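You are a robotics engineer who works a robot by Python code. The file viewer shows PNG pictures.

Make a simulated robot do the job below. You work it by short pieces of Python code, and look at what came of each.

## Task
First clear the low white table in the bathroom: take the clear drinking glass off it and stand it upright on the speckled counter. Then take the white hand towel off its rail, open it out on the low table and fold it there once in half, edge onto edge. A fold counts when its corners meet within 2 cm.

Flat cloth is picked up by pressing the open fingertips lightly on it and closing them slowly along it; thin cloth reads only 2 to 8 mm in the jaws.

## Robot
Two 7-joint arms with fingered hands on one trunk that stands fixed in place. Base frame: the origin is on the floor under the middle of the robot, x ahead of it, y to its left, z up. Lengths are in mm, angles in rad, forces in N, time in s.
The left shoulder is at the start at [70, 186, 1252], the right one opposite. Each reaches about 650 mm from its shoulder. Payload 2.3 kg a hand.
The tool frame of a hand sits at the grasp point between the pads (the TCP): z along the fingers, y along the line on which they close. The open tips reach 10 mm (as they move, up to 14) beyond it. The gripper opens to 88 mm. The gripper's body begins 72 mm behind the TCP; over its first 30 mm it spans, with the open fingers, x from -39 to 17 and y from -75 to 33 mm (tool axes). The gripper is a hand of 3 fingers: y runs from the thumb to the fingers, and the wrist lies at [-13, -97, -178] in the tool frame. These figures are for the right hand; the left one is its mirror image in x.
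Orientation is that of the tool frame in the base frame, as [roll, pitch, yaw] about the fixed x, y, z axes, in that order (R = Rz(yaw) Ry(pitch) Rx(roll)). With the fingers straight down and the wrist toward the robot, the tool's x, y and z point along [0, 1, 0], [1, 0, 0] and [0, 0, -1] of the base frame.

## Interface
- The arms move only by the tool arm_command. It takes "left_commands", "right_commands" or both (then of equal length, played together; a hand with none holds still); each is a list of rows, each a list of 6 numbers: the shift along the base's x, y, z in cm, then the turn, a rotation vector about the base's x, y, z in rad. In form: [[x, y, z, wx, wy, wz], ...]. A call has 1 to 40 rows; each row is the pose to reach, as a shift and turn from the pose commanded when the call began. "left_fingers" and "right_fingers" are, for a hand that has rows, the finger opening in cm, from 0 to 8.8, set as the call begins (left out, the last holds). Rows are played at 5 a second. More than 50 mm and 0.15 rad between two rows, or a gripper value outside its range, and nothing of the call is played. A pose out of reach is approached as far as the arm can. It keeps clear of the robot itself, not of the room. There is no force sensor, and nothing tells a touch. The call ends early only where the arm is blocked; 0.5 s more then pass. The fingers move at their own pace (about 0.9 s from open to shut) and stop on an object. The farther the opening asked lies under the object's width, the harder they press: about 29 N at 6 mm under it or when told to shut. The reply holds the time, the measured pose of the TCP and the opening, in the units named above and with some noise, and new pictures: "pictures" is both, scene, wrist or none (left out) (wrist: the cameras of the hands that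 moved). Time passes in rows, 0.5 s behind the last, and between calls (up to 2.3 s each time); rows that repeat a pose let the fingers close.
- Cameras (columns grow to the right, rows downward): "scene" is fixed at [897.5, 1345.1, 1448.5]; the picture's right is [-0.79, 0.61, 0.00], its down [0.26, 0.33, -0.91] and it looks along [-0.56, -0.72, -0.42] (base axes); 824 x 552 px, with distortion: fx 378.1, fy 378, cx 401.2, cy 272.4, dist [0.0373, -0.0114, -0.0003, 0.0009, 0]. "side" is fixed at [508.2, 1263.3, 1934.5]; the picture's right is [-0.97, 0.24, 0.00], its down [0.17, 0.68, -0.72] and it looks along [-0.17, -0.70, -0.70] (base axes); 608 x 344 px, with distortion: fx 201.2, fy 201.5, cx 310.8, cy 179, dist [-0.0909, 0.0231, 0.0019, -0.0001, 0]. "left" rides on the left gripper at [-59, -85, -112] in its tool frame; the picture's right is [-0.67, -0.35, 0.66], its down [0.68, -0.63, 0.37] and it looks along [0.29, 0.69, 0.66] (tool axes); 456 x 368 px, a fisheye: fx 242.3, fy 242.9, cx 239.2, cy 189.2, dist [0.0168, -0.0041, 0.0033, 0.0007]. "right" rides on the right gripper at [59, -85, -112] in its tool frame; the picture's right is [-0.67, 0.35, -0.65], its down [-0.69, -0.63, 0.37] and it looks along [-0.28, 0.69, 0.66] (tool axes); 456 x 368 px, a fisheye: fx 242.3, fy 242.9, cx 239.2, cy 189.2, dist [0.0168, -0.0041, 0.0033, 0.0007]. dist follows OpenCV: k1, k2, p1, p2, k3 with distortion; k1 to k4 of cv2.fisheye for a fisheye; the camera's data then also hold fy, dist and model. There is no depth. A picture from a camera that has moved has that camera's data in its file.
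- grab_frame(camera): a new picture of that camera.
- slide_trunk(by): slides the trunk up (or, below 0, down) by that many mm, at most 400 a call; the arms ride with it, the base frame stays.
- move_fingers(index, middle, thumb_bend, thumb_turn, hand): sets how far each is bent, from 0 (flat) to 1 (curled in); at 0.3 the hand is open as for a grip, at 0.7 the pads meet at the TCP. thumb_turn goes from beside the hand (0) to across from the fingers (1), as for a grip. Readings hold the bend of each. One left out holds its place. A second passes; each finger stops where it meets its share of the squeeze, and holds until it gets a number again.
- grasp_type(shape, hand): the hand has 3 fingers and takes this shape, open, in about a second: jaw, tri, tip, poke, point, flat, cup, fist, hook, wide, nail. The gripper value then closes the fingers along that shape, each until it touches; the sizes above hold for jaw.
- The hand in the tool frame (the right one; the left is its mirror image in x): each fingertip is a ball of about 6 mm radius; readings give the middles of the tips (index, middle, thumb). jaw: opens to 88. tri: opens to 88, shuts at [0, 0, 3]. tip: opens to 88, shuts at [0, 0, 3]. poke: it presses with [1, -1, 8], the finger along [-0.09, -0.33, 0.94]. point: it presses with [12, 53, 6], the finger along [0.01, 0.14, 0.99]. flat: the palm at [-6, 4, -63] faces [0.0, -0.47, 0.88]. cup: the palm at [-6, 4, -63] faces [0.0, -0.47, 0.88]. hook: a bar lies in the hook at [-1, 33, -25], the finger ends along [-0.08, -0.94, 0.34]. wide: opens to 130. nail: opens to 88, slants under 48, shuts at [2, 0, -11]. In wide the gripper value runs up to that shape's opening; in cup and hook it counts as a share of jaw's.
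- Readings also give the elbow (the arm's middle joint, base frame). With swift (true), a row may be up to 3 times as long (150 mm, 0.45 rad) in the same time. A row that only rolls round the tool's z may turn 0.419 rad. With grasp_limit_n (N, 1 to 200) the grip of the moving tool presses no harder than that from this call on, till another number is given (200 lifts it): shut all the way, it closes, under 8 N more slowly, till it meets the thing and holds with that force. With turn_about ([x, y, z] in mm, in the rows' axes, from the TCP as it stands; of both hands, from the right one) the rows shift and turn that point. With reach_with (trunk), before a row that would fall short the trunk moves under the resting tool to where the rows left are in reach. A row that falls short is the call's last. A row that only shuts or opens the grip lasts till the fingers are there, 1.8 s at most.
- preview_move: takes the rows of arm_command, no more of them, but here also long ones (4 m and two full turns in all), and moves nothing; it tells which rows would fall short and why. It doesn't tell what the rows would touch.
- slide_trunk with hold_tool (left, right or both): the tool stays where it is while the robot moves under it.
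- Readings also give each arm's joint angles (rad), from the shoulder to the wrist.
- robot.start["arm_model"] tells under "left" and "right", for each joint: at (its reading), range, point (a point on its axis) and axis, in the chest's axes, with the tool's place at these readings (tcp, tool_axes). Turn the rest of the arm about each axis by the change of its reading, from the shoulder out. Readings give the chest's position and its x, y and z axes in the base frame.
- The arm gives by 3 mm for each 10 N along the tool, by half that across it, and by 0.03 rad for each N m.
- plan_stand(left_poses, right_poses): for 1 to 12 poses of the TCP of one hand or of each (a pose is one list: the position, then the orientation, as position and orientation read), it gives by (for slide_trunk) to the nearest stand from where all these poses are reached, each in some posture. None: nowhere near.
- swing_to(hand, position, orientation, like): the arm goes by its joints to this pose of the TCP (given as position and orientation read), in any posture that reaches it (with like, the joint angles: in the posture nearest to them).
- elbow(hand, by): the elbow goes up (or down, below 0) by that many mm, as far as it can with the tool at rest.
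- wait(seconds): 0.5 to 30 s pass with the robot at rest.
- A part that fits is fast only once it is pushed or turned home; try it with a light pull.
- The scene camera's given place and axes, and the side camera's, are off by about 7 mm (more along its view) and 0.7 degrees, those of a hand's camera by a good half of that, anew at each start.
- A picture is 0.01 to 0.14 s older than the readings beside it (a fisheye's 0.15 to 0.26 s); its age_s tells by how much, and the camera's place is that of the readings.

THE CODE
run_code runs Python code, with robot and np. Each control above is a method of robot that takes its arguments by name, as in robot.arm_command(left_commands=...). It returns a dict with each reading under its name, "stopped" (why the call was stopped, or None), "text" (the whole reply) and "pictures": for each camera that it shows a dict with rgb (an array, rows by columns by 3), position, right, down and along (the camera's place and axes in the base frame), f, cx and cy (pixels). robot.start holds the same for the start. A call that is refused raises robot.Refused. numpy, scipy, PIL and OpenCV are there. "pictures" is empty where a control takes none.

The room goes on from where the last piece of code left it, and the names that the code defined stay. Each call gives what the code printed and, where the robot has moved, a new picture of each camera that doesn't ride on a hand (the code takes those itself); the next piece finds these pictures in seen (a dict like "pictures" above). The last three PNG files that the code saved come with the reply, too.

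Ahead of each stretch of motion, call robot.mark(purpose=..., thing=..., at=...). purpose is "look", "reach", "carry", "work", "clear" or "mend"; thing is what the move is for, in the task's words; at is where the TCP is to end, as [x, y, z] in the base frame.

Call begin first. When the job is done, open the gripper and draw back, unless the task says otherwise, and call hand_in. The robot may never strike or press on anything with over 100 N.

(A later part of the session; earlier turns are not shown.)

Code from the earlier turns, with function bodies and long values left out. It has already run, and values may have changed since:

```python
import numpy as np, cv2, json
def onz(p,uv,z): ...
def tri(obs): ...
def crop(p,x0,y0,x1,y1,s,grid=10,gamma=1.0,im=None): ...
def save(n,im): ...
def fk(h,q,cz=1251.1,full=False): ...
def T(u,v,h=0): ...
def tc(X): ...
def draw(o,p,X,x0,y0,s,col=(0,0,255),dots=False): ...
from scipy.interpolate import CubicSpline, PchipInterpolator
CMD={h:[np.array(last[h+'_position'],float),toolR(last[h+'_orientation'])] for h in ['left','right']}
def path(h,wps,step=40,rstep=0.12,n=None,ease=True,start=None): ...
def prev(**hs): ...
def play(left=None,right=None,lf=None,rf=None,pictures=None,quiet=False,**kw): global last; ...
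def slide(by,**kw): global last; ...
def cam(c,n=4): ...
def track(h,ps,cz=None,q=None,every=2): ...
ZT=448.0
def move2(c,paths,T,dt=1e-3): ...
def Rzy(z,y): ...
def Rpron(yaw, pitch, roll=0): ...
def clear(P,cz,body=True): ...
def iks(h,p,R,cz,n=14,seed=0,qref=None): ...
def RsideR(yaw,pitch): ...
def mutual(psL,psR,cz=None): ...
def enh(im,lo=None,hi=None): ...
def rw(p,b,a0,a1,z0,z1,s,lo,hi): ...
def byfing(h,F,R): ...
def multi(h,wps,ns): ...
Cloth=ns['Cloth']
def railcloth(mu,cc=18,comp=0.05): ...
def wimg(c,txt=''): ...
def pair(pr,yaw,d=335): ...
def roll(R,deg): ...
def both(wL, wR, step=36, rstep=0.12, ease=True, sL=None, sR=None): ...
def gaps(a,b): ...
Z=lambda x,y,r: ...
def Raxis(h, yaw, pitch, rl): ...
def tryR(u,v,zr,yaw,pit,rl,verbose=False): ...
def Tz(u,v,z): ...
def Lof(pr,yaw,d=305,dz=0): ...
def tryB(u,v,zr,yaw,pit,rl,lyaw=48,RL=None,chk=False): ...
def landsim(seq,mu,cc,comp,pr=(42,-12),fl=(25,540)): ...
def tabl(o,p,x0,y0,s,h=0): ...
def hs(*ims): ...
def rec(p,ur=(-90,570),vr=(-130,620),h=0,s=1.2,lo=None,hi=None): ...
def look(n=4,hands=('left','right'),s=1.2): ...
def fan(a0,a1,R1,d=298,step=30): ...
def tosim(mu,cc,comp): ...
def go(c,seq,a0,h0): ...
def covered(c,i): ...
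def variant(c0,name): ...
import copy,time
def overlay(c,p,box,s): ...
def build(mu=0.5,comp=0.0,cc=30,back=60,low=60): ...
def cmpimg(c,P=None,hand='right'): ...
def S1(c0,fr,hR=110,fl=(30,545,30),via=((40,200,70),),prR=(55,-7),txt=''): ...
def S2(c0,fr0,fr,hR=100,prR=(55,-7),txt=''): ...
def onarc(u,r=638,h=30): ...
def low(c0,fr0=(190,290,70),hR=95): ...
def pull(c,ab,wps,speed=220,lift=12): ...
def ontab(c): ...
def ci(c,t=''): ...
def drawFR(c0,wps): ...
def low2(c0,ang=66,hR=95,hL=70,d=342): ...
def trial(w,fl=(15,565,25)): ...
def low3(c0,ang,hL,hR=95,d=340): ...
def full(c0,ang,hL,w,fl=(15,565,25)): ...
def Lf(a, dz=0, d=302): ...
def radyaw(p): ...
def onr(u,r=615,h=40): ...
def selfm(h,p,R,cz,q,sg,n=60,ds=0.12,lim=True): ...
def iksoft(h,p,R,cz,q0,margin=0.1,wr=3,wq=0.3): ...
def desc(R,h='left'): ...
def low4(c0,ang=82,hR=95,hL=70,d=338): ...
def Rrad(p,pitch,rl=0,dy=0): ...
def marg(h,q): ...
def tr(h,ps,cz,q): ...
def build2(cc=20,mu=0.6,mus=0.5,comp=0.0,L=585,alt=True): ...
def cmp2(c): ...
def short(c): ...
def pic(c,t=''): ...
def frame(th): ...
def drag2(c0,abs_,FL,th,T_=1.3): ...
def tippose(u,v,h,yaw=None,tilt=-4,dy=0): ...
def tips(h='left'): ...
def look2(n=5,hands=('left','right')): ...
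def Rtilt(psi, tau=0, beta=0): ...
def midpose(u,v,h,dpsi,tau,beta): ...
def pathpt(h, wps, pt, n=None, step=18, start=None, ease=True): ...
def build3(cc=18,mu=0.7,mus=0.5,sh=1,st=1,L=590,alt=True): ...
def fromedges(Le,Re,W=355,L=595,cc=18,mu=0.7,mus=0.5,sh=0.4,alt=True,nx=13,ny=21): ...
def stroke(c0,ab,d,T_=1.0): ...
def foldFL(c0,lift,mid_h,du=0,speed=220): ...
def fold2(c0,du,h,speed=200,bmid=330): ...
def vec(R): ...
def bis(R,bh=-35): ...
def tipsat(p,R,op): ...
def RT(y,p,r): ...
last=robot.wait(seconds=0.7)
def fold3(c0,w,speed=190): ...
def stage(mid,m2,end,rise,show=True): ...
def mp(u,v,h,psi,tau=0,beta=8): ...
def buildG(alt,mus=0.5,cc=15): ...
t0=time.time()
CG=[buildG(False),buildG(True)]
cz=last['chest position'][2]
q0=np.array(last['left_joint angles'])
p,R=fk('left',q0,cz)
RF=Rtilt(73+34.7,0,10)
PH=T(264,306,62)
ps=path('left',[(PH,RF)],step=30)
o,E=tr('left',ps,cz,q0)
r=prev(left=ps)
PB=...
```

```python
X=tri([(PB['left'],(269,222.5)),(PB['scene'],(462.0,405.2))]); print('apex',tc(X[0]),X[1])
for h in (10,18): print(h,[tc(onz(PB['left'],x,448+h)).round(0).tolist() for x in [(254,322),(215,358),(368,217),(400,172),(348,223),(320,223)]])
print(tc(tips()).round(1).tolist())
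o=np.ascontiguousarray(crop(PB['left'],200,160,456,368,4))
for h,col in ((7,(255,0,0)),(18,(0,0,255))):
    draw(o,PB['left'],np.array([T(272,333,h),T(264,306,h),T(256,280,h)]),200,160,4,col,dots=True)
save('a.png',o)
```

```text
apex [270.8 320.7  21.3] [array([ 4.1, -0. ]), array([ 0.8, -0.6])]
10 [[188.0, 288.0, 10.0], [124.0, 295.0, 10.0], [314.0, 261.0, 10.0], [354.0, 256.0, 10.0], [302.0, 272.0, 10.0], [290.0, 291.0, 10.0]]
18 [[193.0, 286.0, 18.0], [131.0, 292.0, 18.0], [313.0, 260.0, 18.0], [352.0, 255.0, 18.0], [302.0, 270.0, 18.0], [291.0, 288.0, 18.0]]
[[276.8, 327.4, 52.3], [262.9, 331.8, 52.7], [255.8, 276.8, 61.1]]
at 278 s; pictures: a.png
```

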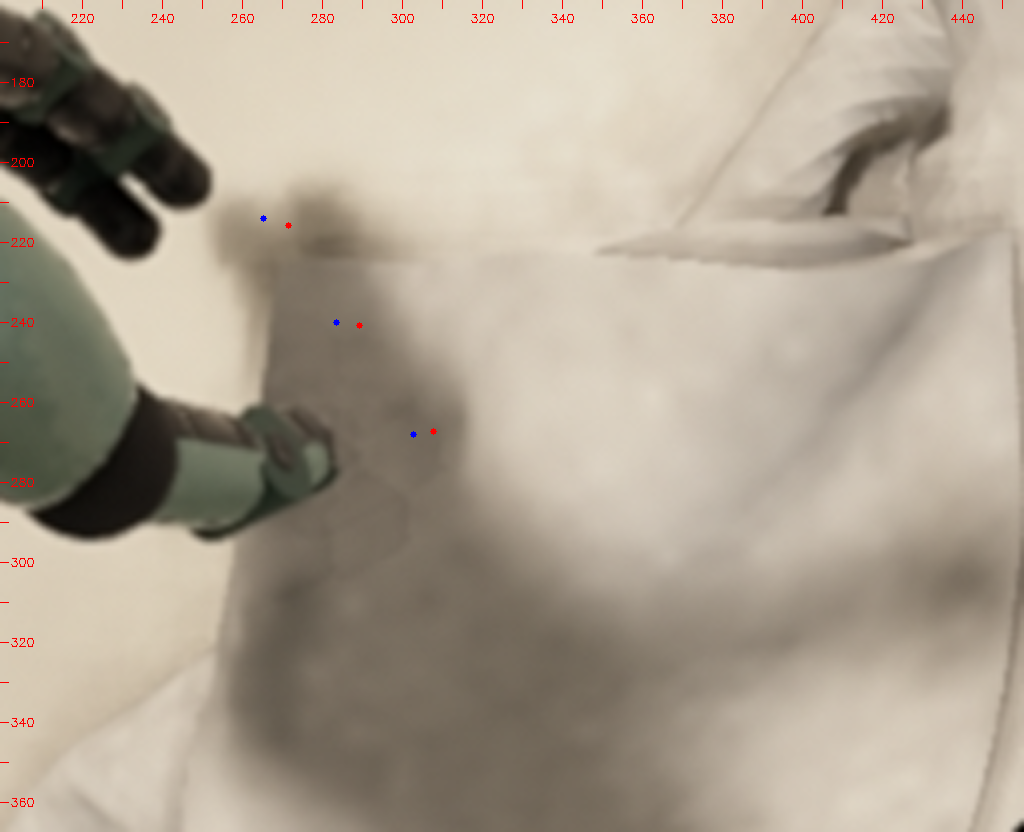

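```python
import inspect
PB=look2(1)
print(CMD)
```

```text
{'left': [array([103.5, 669.8, 510. ]), array([[-1. , -0.3,  0.1],
       [-0.3,  0.9, -0.2],
       [-0. , -0.2, -1. ]])], 'right': [array([154.8, 181.2, 630. ]), array([[ 0.3,  0.5, -0.8],
       [ 0.6,  0.5,  0.6],
       [ 0.7, -0.7, -0.1]])]}
at 278 s; pictures: a.png, b.png
```

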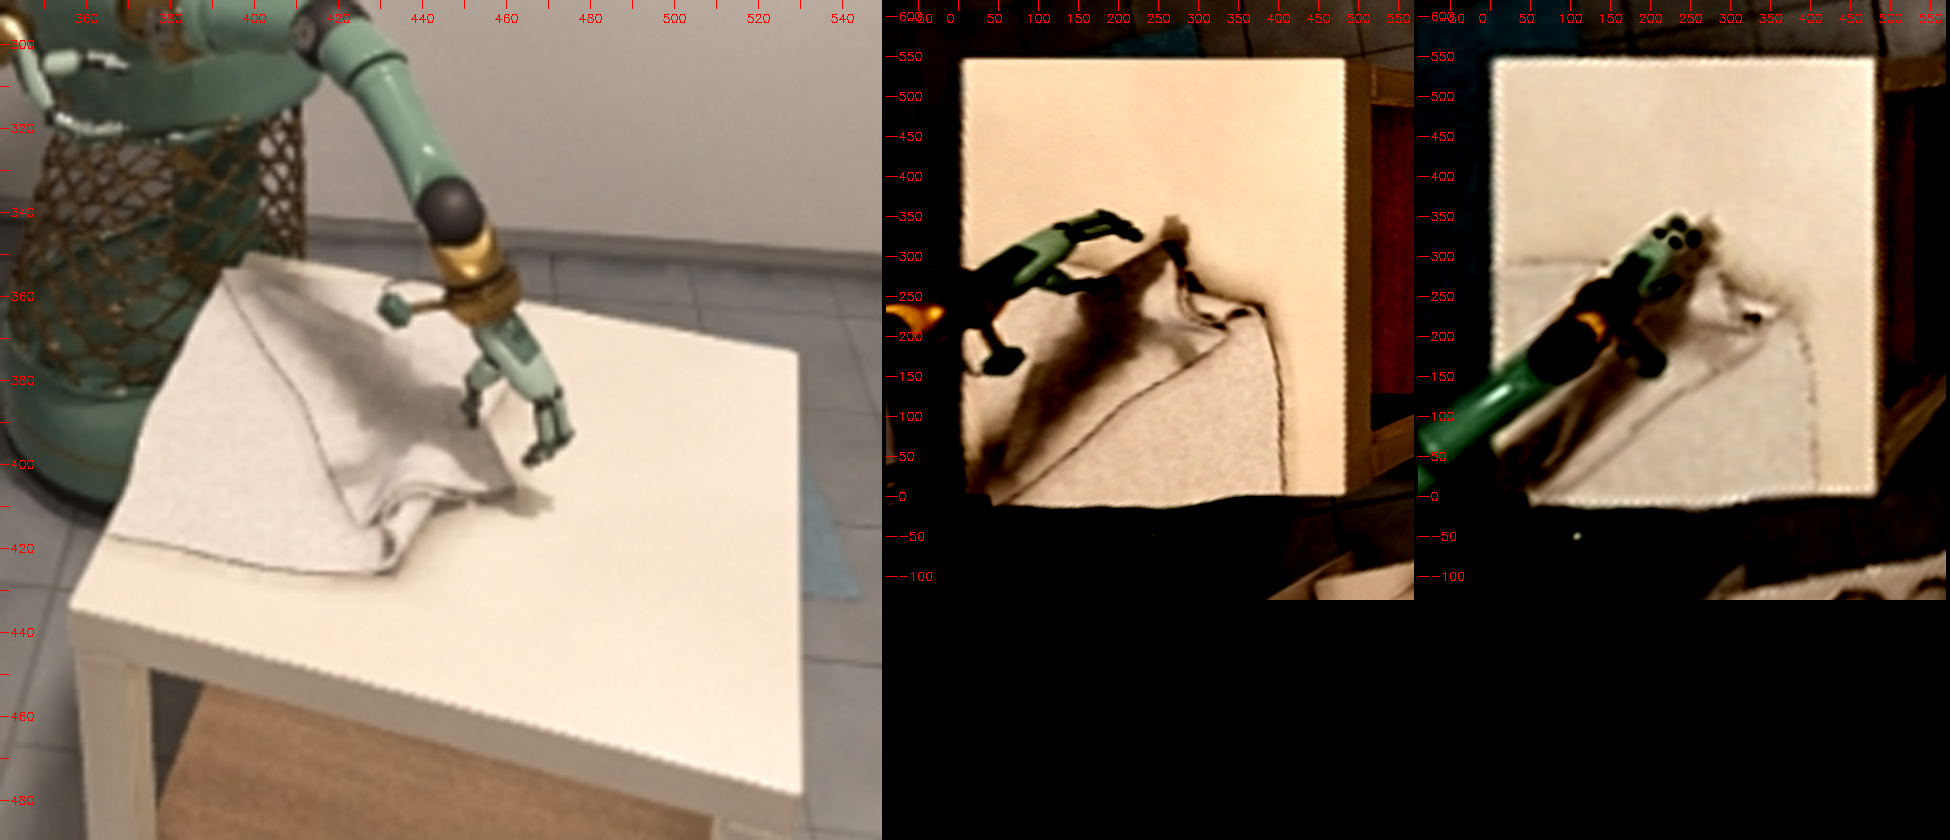

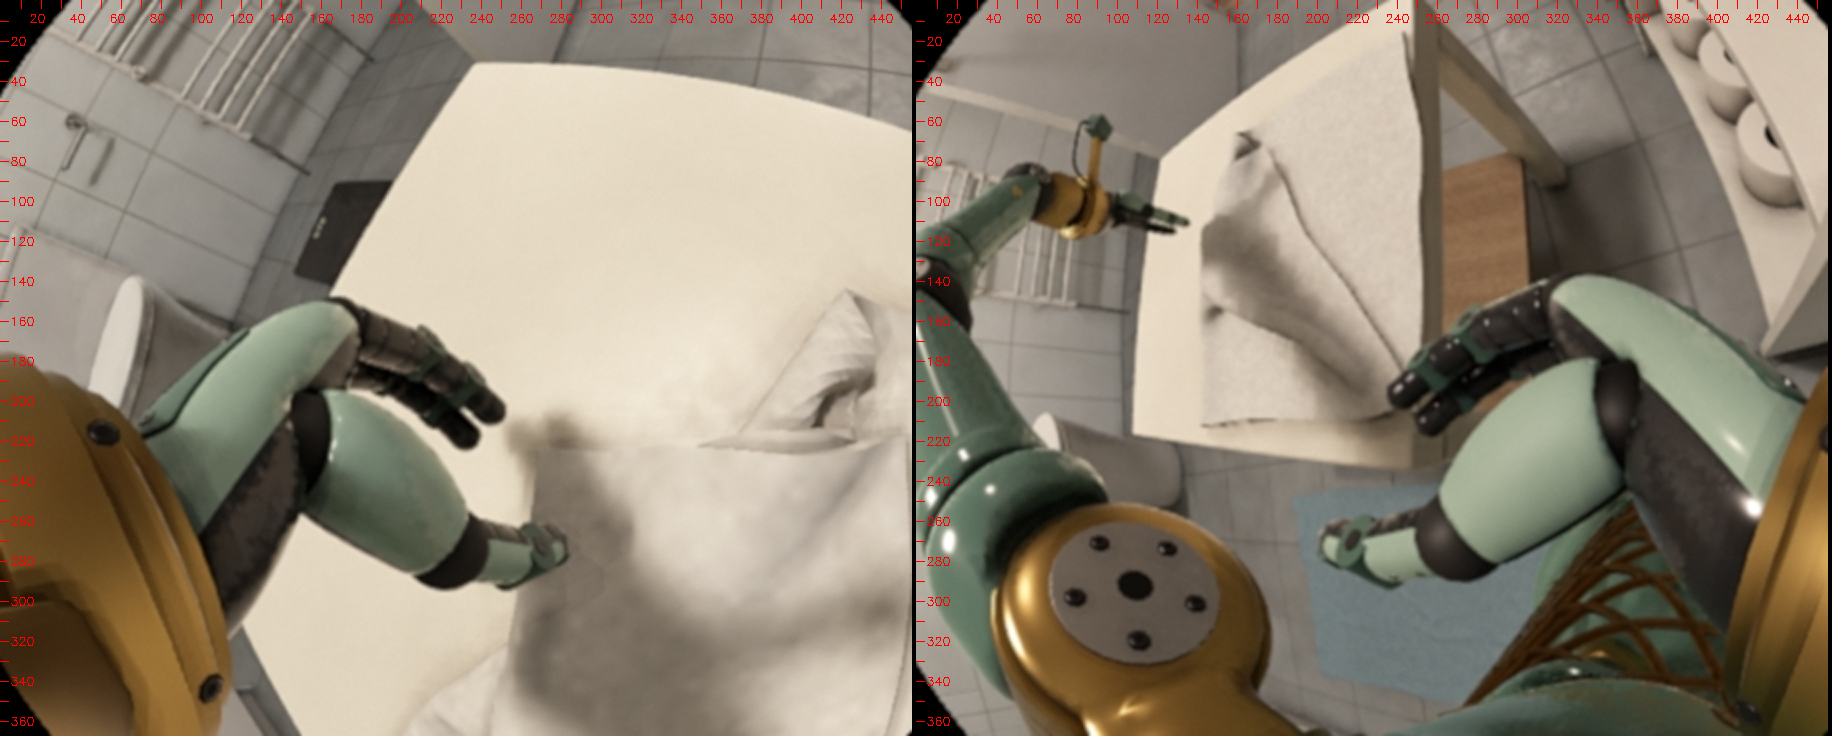

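```python
PB={c:cam(c,6) for c in ('scene','side','left')}
print(tc(tips()).round(1), last.get('chest_position'), [k for k in last if k!='pictures'])
X,res=tri([(PB['scene'],(462,405.5)),(PB['left'],(269,224.5))]); print(tc(X),res)
save('a.png',hs(crop(PB['scene'],410,370,490,440,12),crop(PB['left'],220,130,456,368,3.5)))
```

```text
[[276.8 327.4  52.3]
 [262.9 331.8  52.7]
 [255.8 276.8  61.1]] None ['stopped', 'text', 't', 'left_position', 'left_orientation', 'left_gripper_width', 'left_shape', 'left_bend', 'left_fingertips', 'left_joint angles', 'left_elbow', 'right_position', 'right_orientation', 'right_gripper_width', 'right_shape', 'right_bend', 'right_fingertips', 'right_joint angles', 'right_elbow', "left joints allow a turn about the tool's z of", 'trunk travel left (down, up)', 'chest position', 'chest axes']
[269.2 320.9  18.7] [array([ 0.8, -0.6]), array([ 4.4, -0. ])]
at 278 s; pictures: a.png
```

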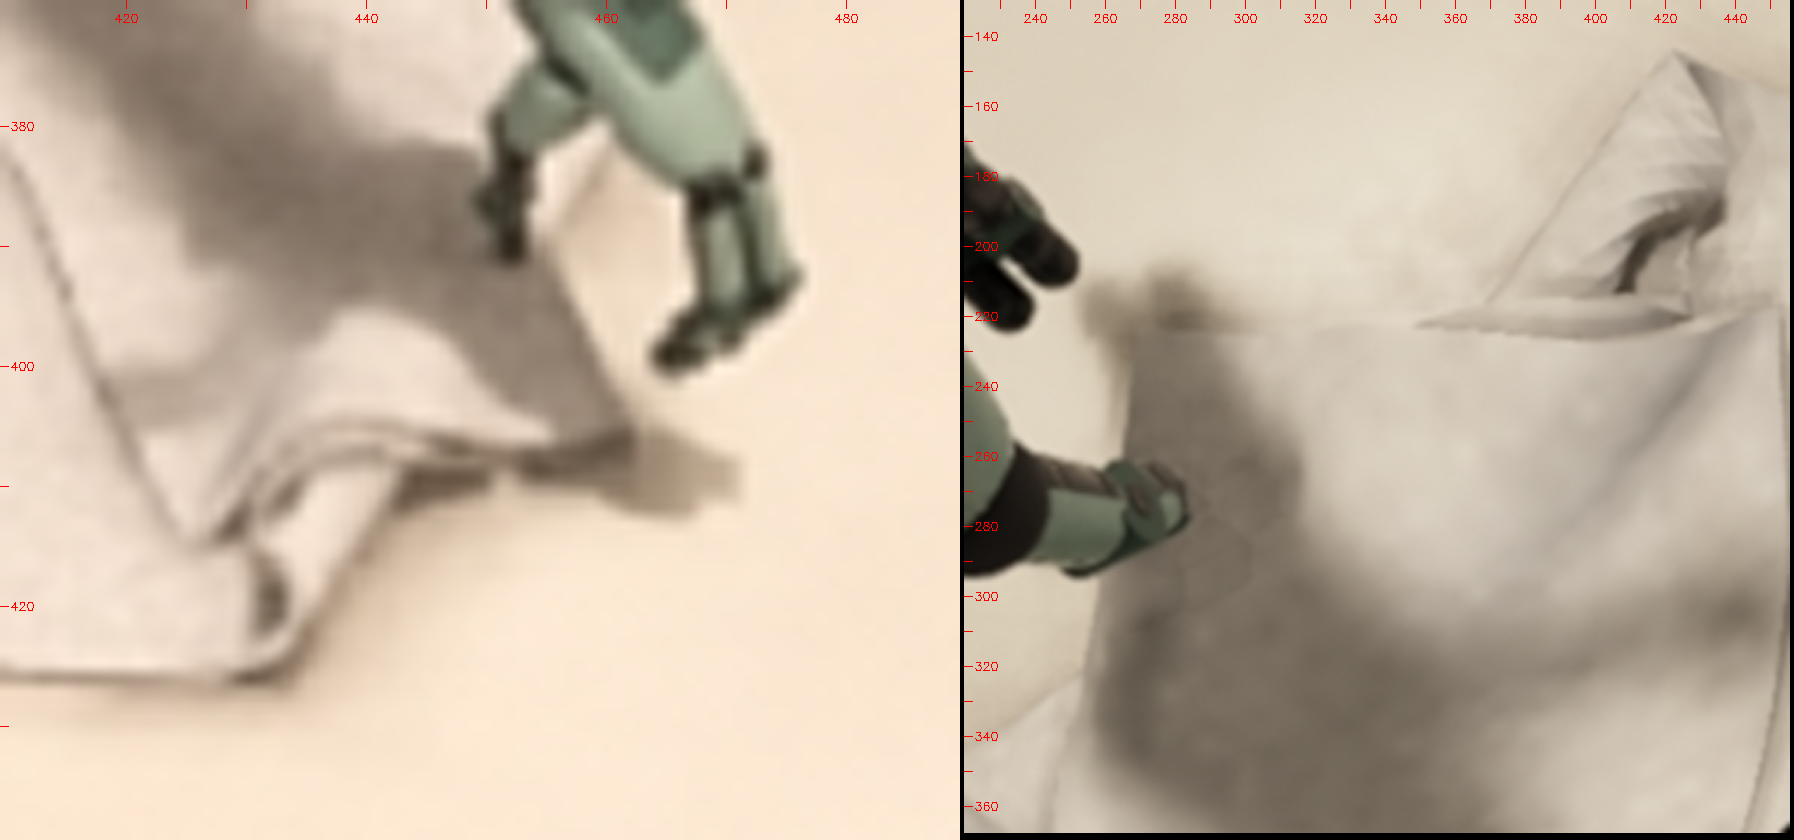

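```python
robot.mark(purpose='mend',thing='white hand towel: tucked-in end of the fold',at=T(265,310,16.5).round(0).tolist())
ps=path('left',[(T(265,310,16.5),None)],step=18)
print(len(ps)); prev(left=ps)
play(left=ps)
print(tc(tips()).round(1))
PB=look2(2,hands=('left',))
```

```text
5
every row is in reach
left fingertips at the last pose, as now bent (base frame): [[101.0, 699.0, 456.0], [87.0, 695.0, 456.0], [112.0, 646.0, 465.0]]
left p [104.9 674.3 464.8] err [2.8 0.6 0.3] rot err 0.007 w 41.9 q [0.103, 1.852, 1.799, 0.813, 2.393, 0.7, -2.344] elbow [68.8, 411.2, 737.4]
t 278.8 chest [0.7, 2.1, 696.0] stopped None
[[280.7 332.3   9.2]
 [266.8 336.6   9.6]
 [259.8 281.6  17.8]]
at 279 s; pictures: scene, side, a.png, b.png
```

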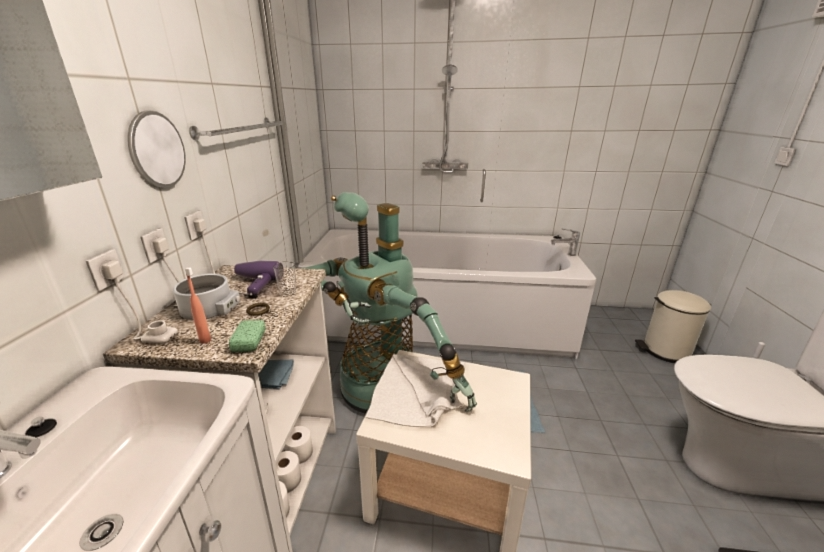

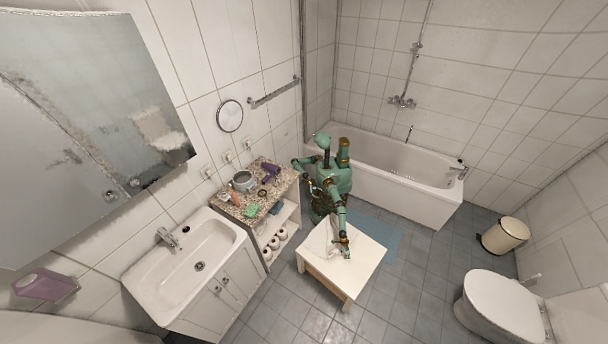

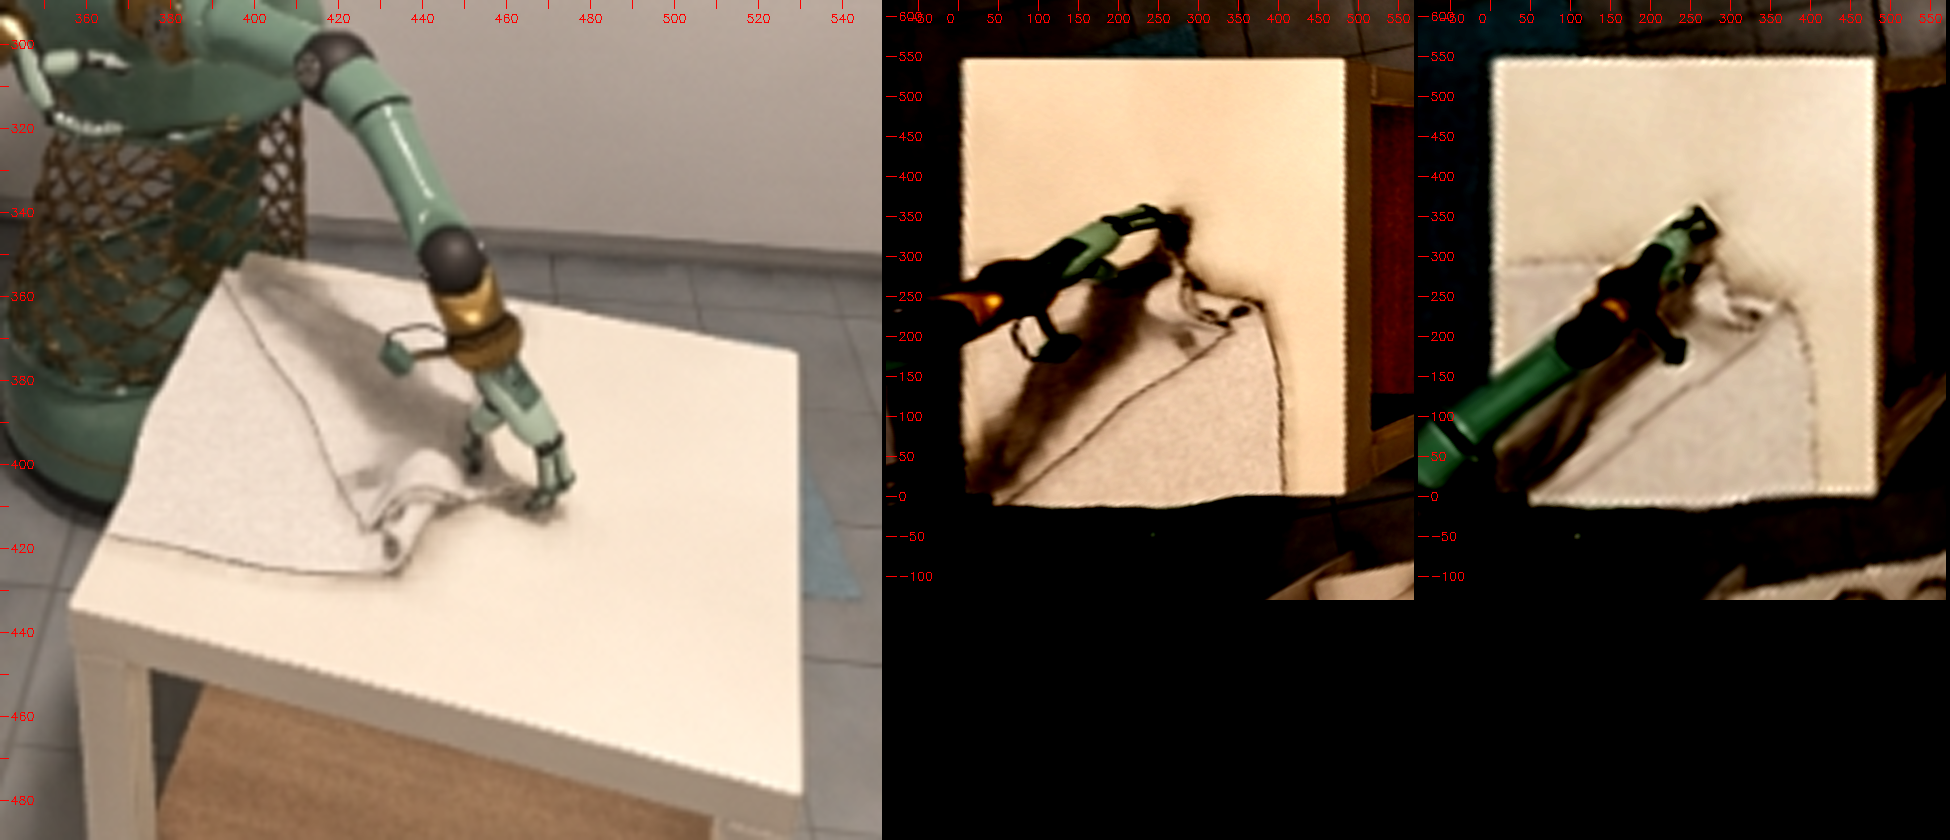

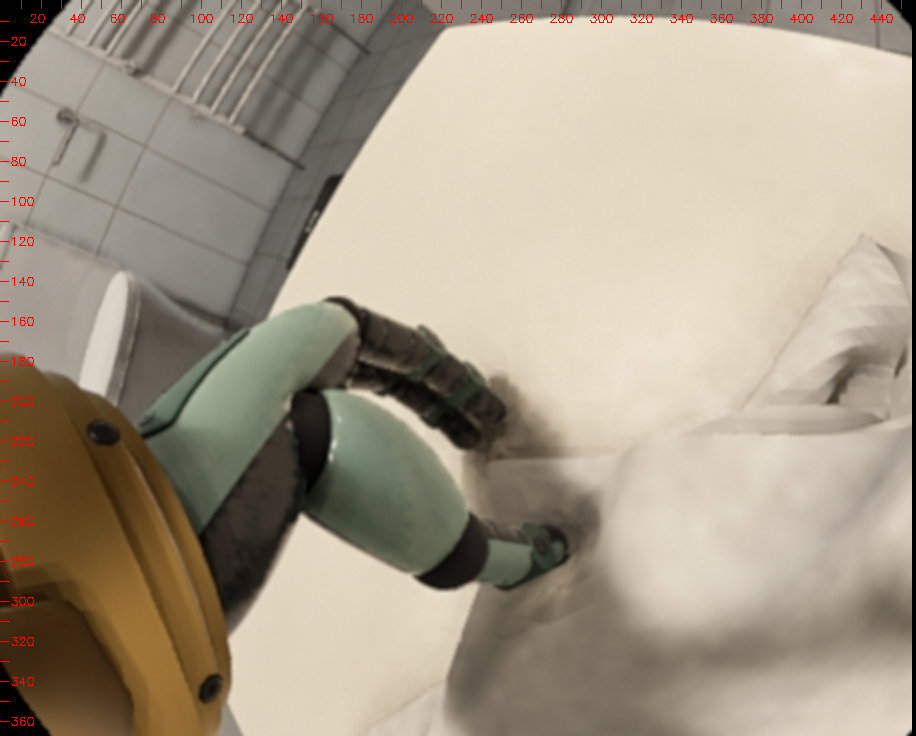

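```python
R=CMD['left'][1]
ps=[(T(265,309,h),R) for h in (15.3,14.5,14.2,14,14,14,14,14)]
play(left=ps,lf=0)
print(tc(tips()).round(1), last['left_bend'])
PB=look2(2,hands=('left',))
```

```text
left p [104.  672.6 461.1] err [ 1.4 -0.3 -0.9] rot err 0.005 w 0.0 q [0.103, 1.845, 1.801, 0.812, 2.389, 0.696, -2.34] elbow [72.7, 412.5, 736.2]
t 280.9 chest [0.7, 1.7, 696.0] stopped None
[[271.9 312.1   7.4]
 [257.1 311.    8.9]
 [261.7 294.7  12.9]] [0.67, 0.71, 0.67, 1.0]
at 281 s; pictures: scene, side, a.png, b.png
```

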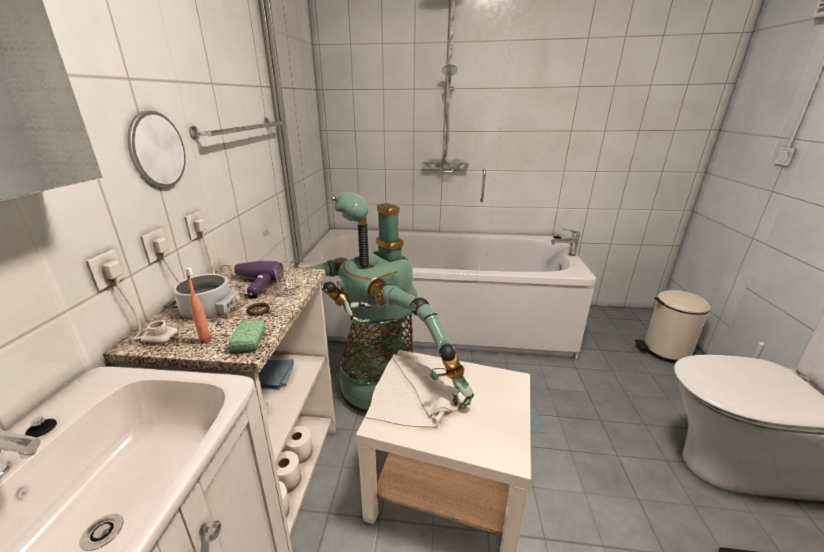

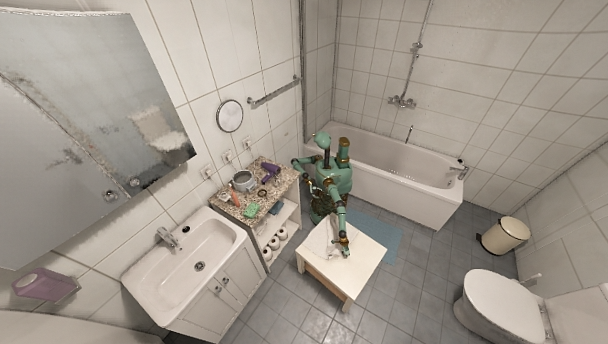

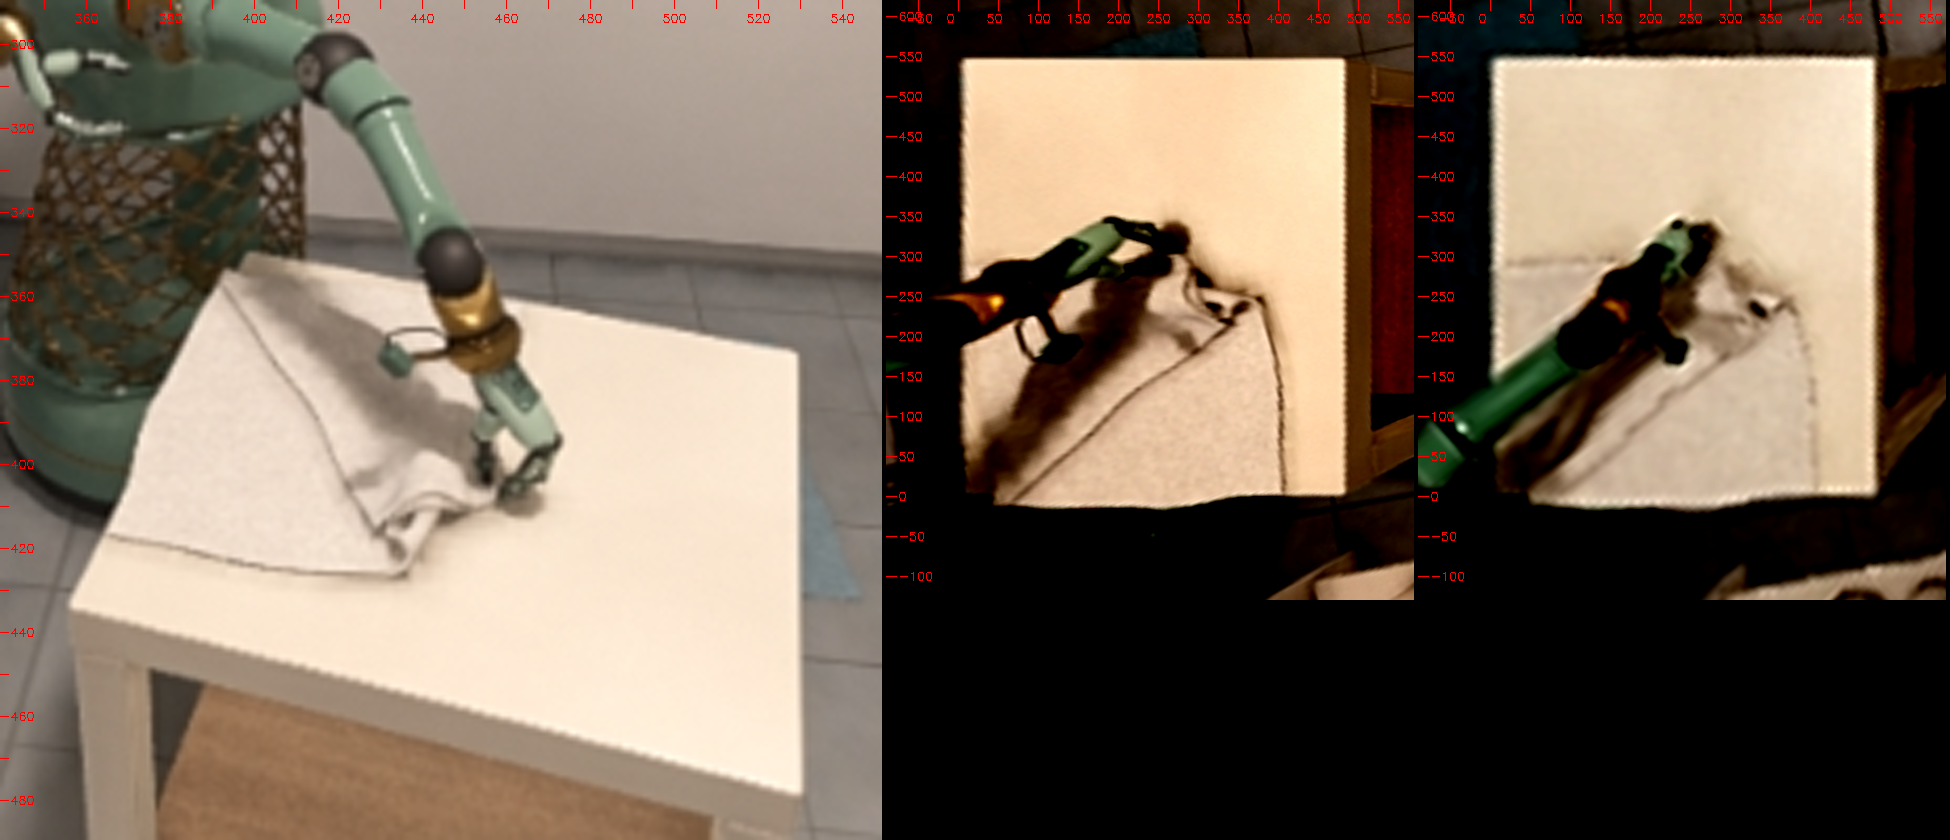

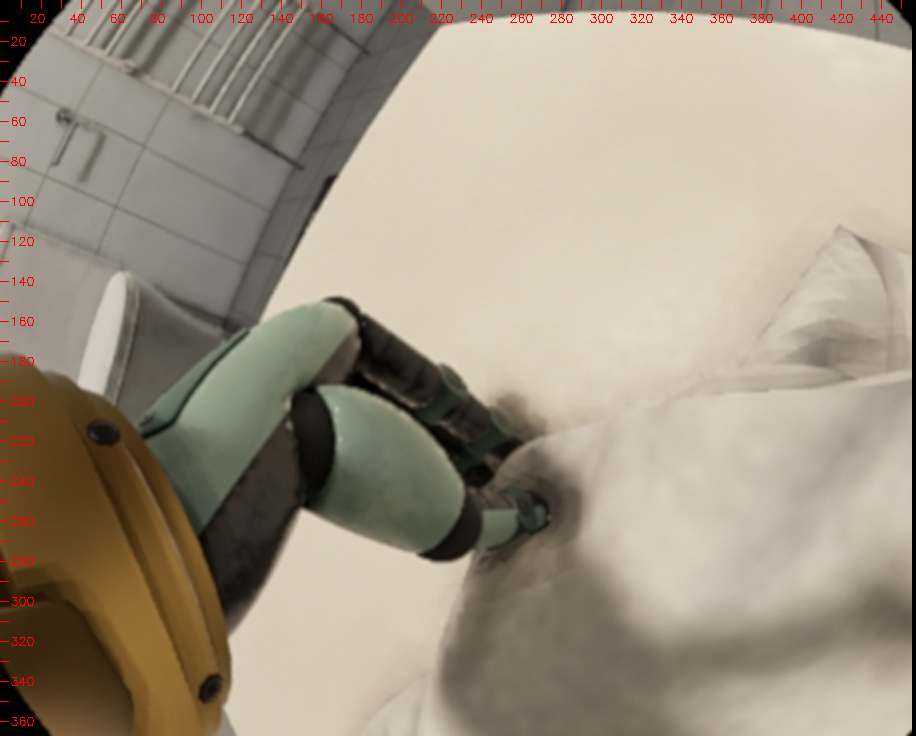

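```python
robot.mark(purpose='mend',thing='white hand towel: draw the tuck out of the fold',at=T(305,335,100).round(0).tolist())
ps=path('left',[(T(272,312,40),Rtilt(73+34.7,0,6)),(T(305,335,100),Rtilt(70+34.7,0,-10))],step=22)
print(len(ps)); track('left',ps); r=prev(left=ps)
if 'every row is in reach' in r['text']:
    play(left=ps)
    print(tc(tips()).round(1), last['left_bend'])
    PB=look2(3)
```

```text
7
1 [104. 675. 471.] [0.09, 1.86, 1.82, 0.81, 2.37, 0.7, -2.33] e 0 0.00 elb [ 72. 412. 739.] wr [113. 605. 661.] d 423
3 [110. 686. 504.] [-0.02, 1.98, 1.87, 0.94, 2.28, 0.61, -2.19] e 0 0.00 elb [ 78. 405. 767.] wr [124. 595. 685.] d 413
5 [117. 704. 534.] [-0.14, 2.05, 1.92, 0.98, 2.2, 0.52, -2.07] e 0 0.00 elb [ 90. 399. 781.] wr [135. 591. 701.] d 410
7 [121. 717. 548.] [-0.21, 2.06, 1.95, 0.96, 2.17, 0.49, -2.02] e 0 0.00 elb [ 97. 398. 781.] wr [141. 592. 706.] d 412
every row is in reach
left fingertips at the last pose, as now bent (base frame): [[127.0, 719.0, 544.0], [113.0, 715.0, 543.0], [126.0, 703.0, 541.0]]
left p [123.4 715.9 547.7] err [ 2.7 -1.1 -0.3] rot err 0.006 w 0.0 q [-0.159, 2.086, 1.93, 1.009, 2.094, 0.483, -1.963] elbow [94.3, 395.2, 787.9]
t 283.2 chest [1.0, 2.5, 696.0] stopped None
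[[311.5 330.7  97.9]
 [297.2 337.6  95.8]
 [304.8 323.   95.2]] [0.71, 0.71, 0.67, 1.0]
at 284 s; pictures: scene, side, a.png, b.png
```

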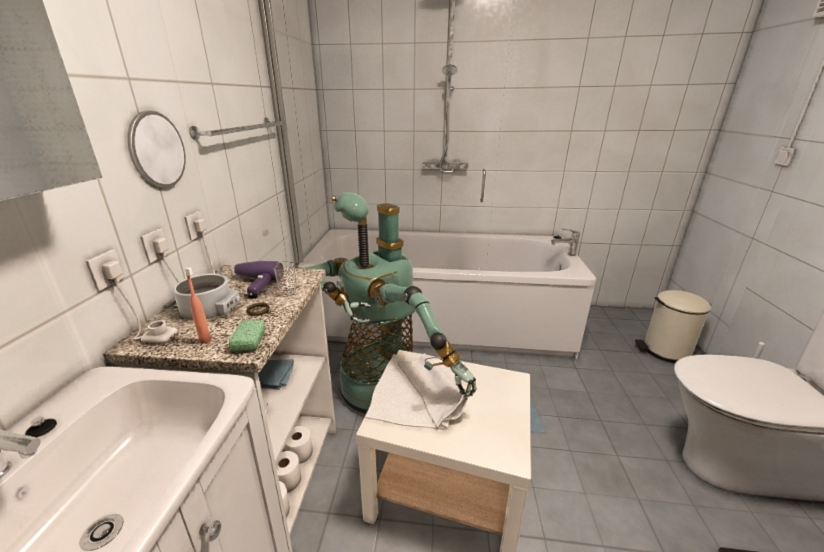

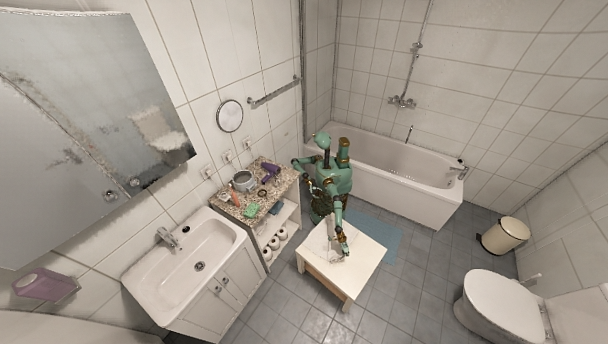

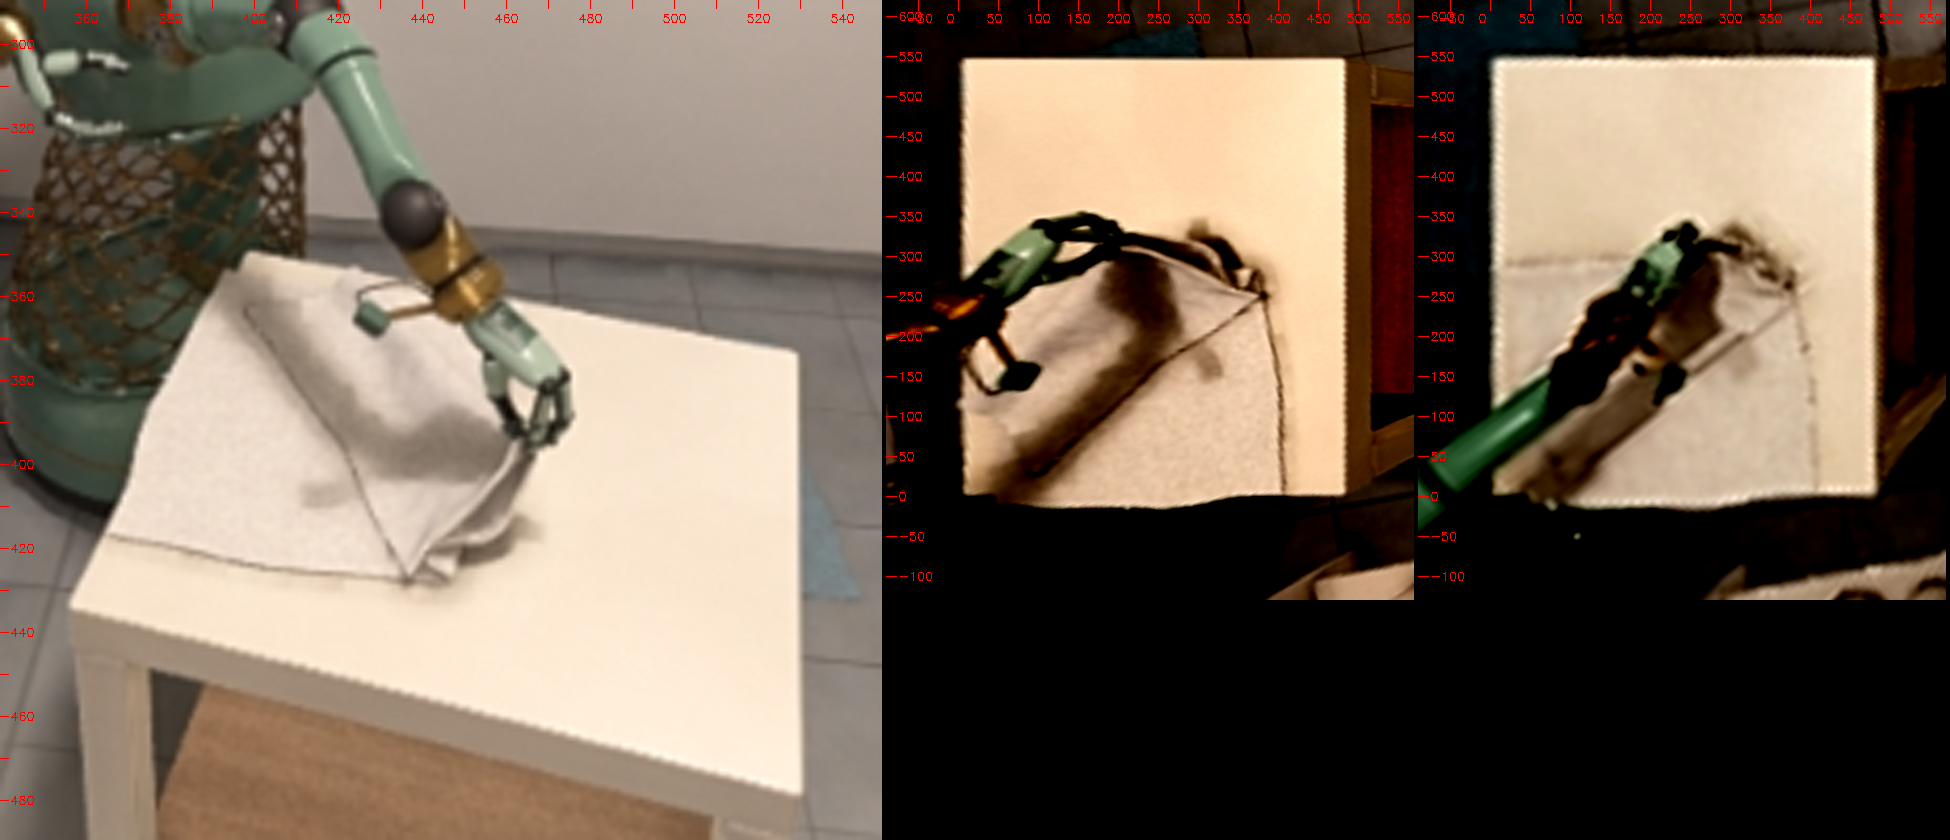

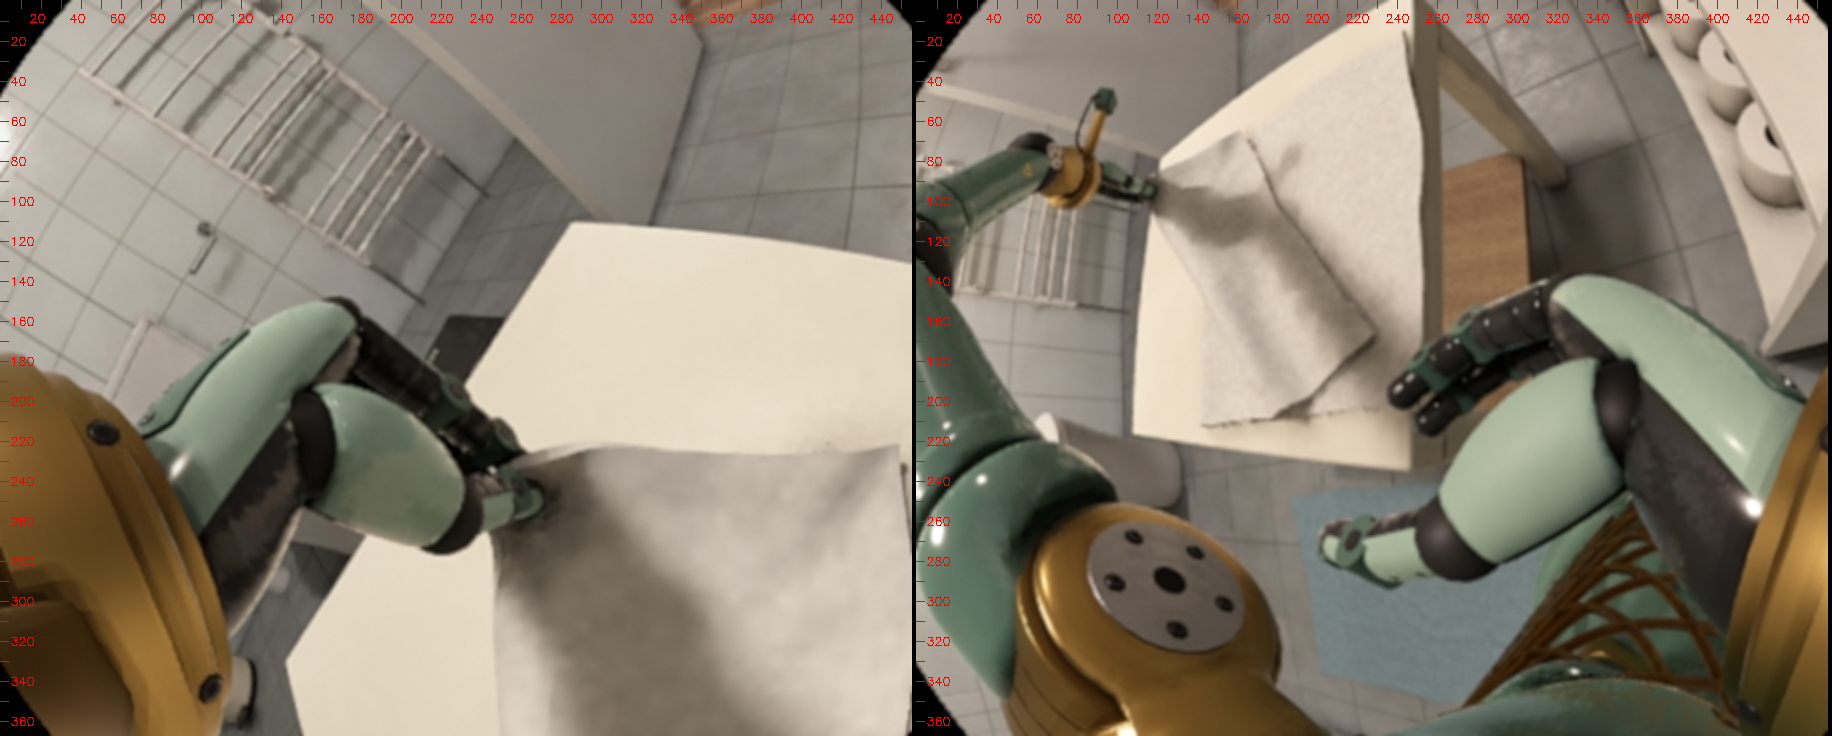

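```python
S=cam('scene',10); PB['scene']=S
o=crop(S,415,380,485,440,16)
draw(o,S,np.array([T(385,v,3) for v in range(200,420,20)]),415,380,16,dots=True)
save('a.png',hs(o,crop(cam('side',10),315,235,360,275,16)))
for uv in [(436,427.5),(447,427),(448,422),(461,417),(397.5,363)]:
    print(uv,tc(onz(S,uv,ZT+6)).round(0))
```

```text
(436, 427.5) [383. 249.   6.]
(447, 427) [371. 284.   6.]
(448, 422) [349. 283.   6.]
(461, 417) [314. 322.   6.]
(397.5, 363) [100.  26.   6.]
at 284 s; pictures: a.png
```

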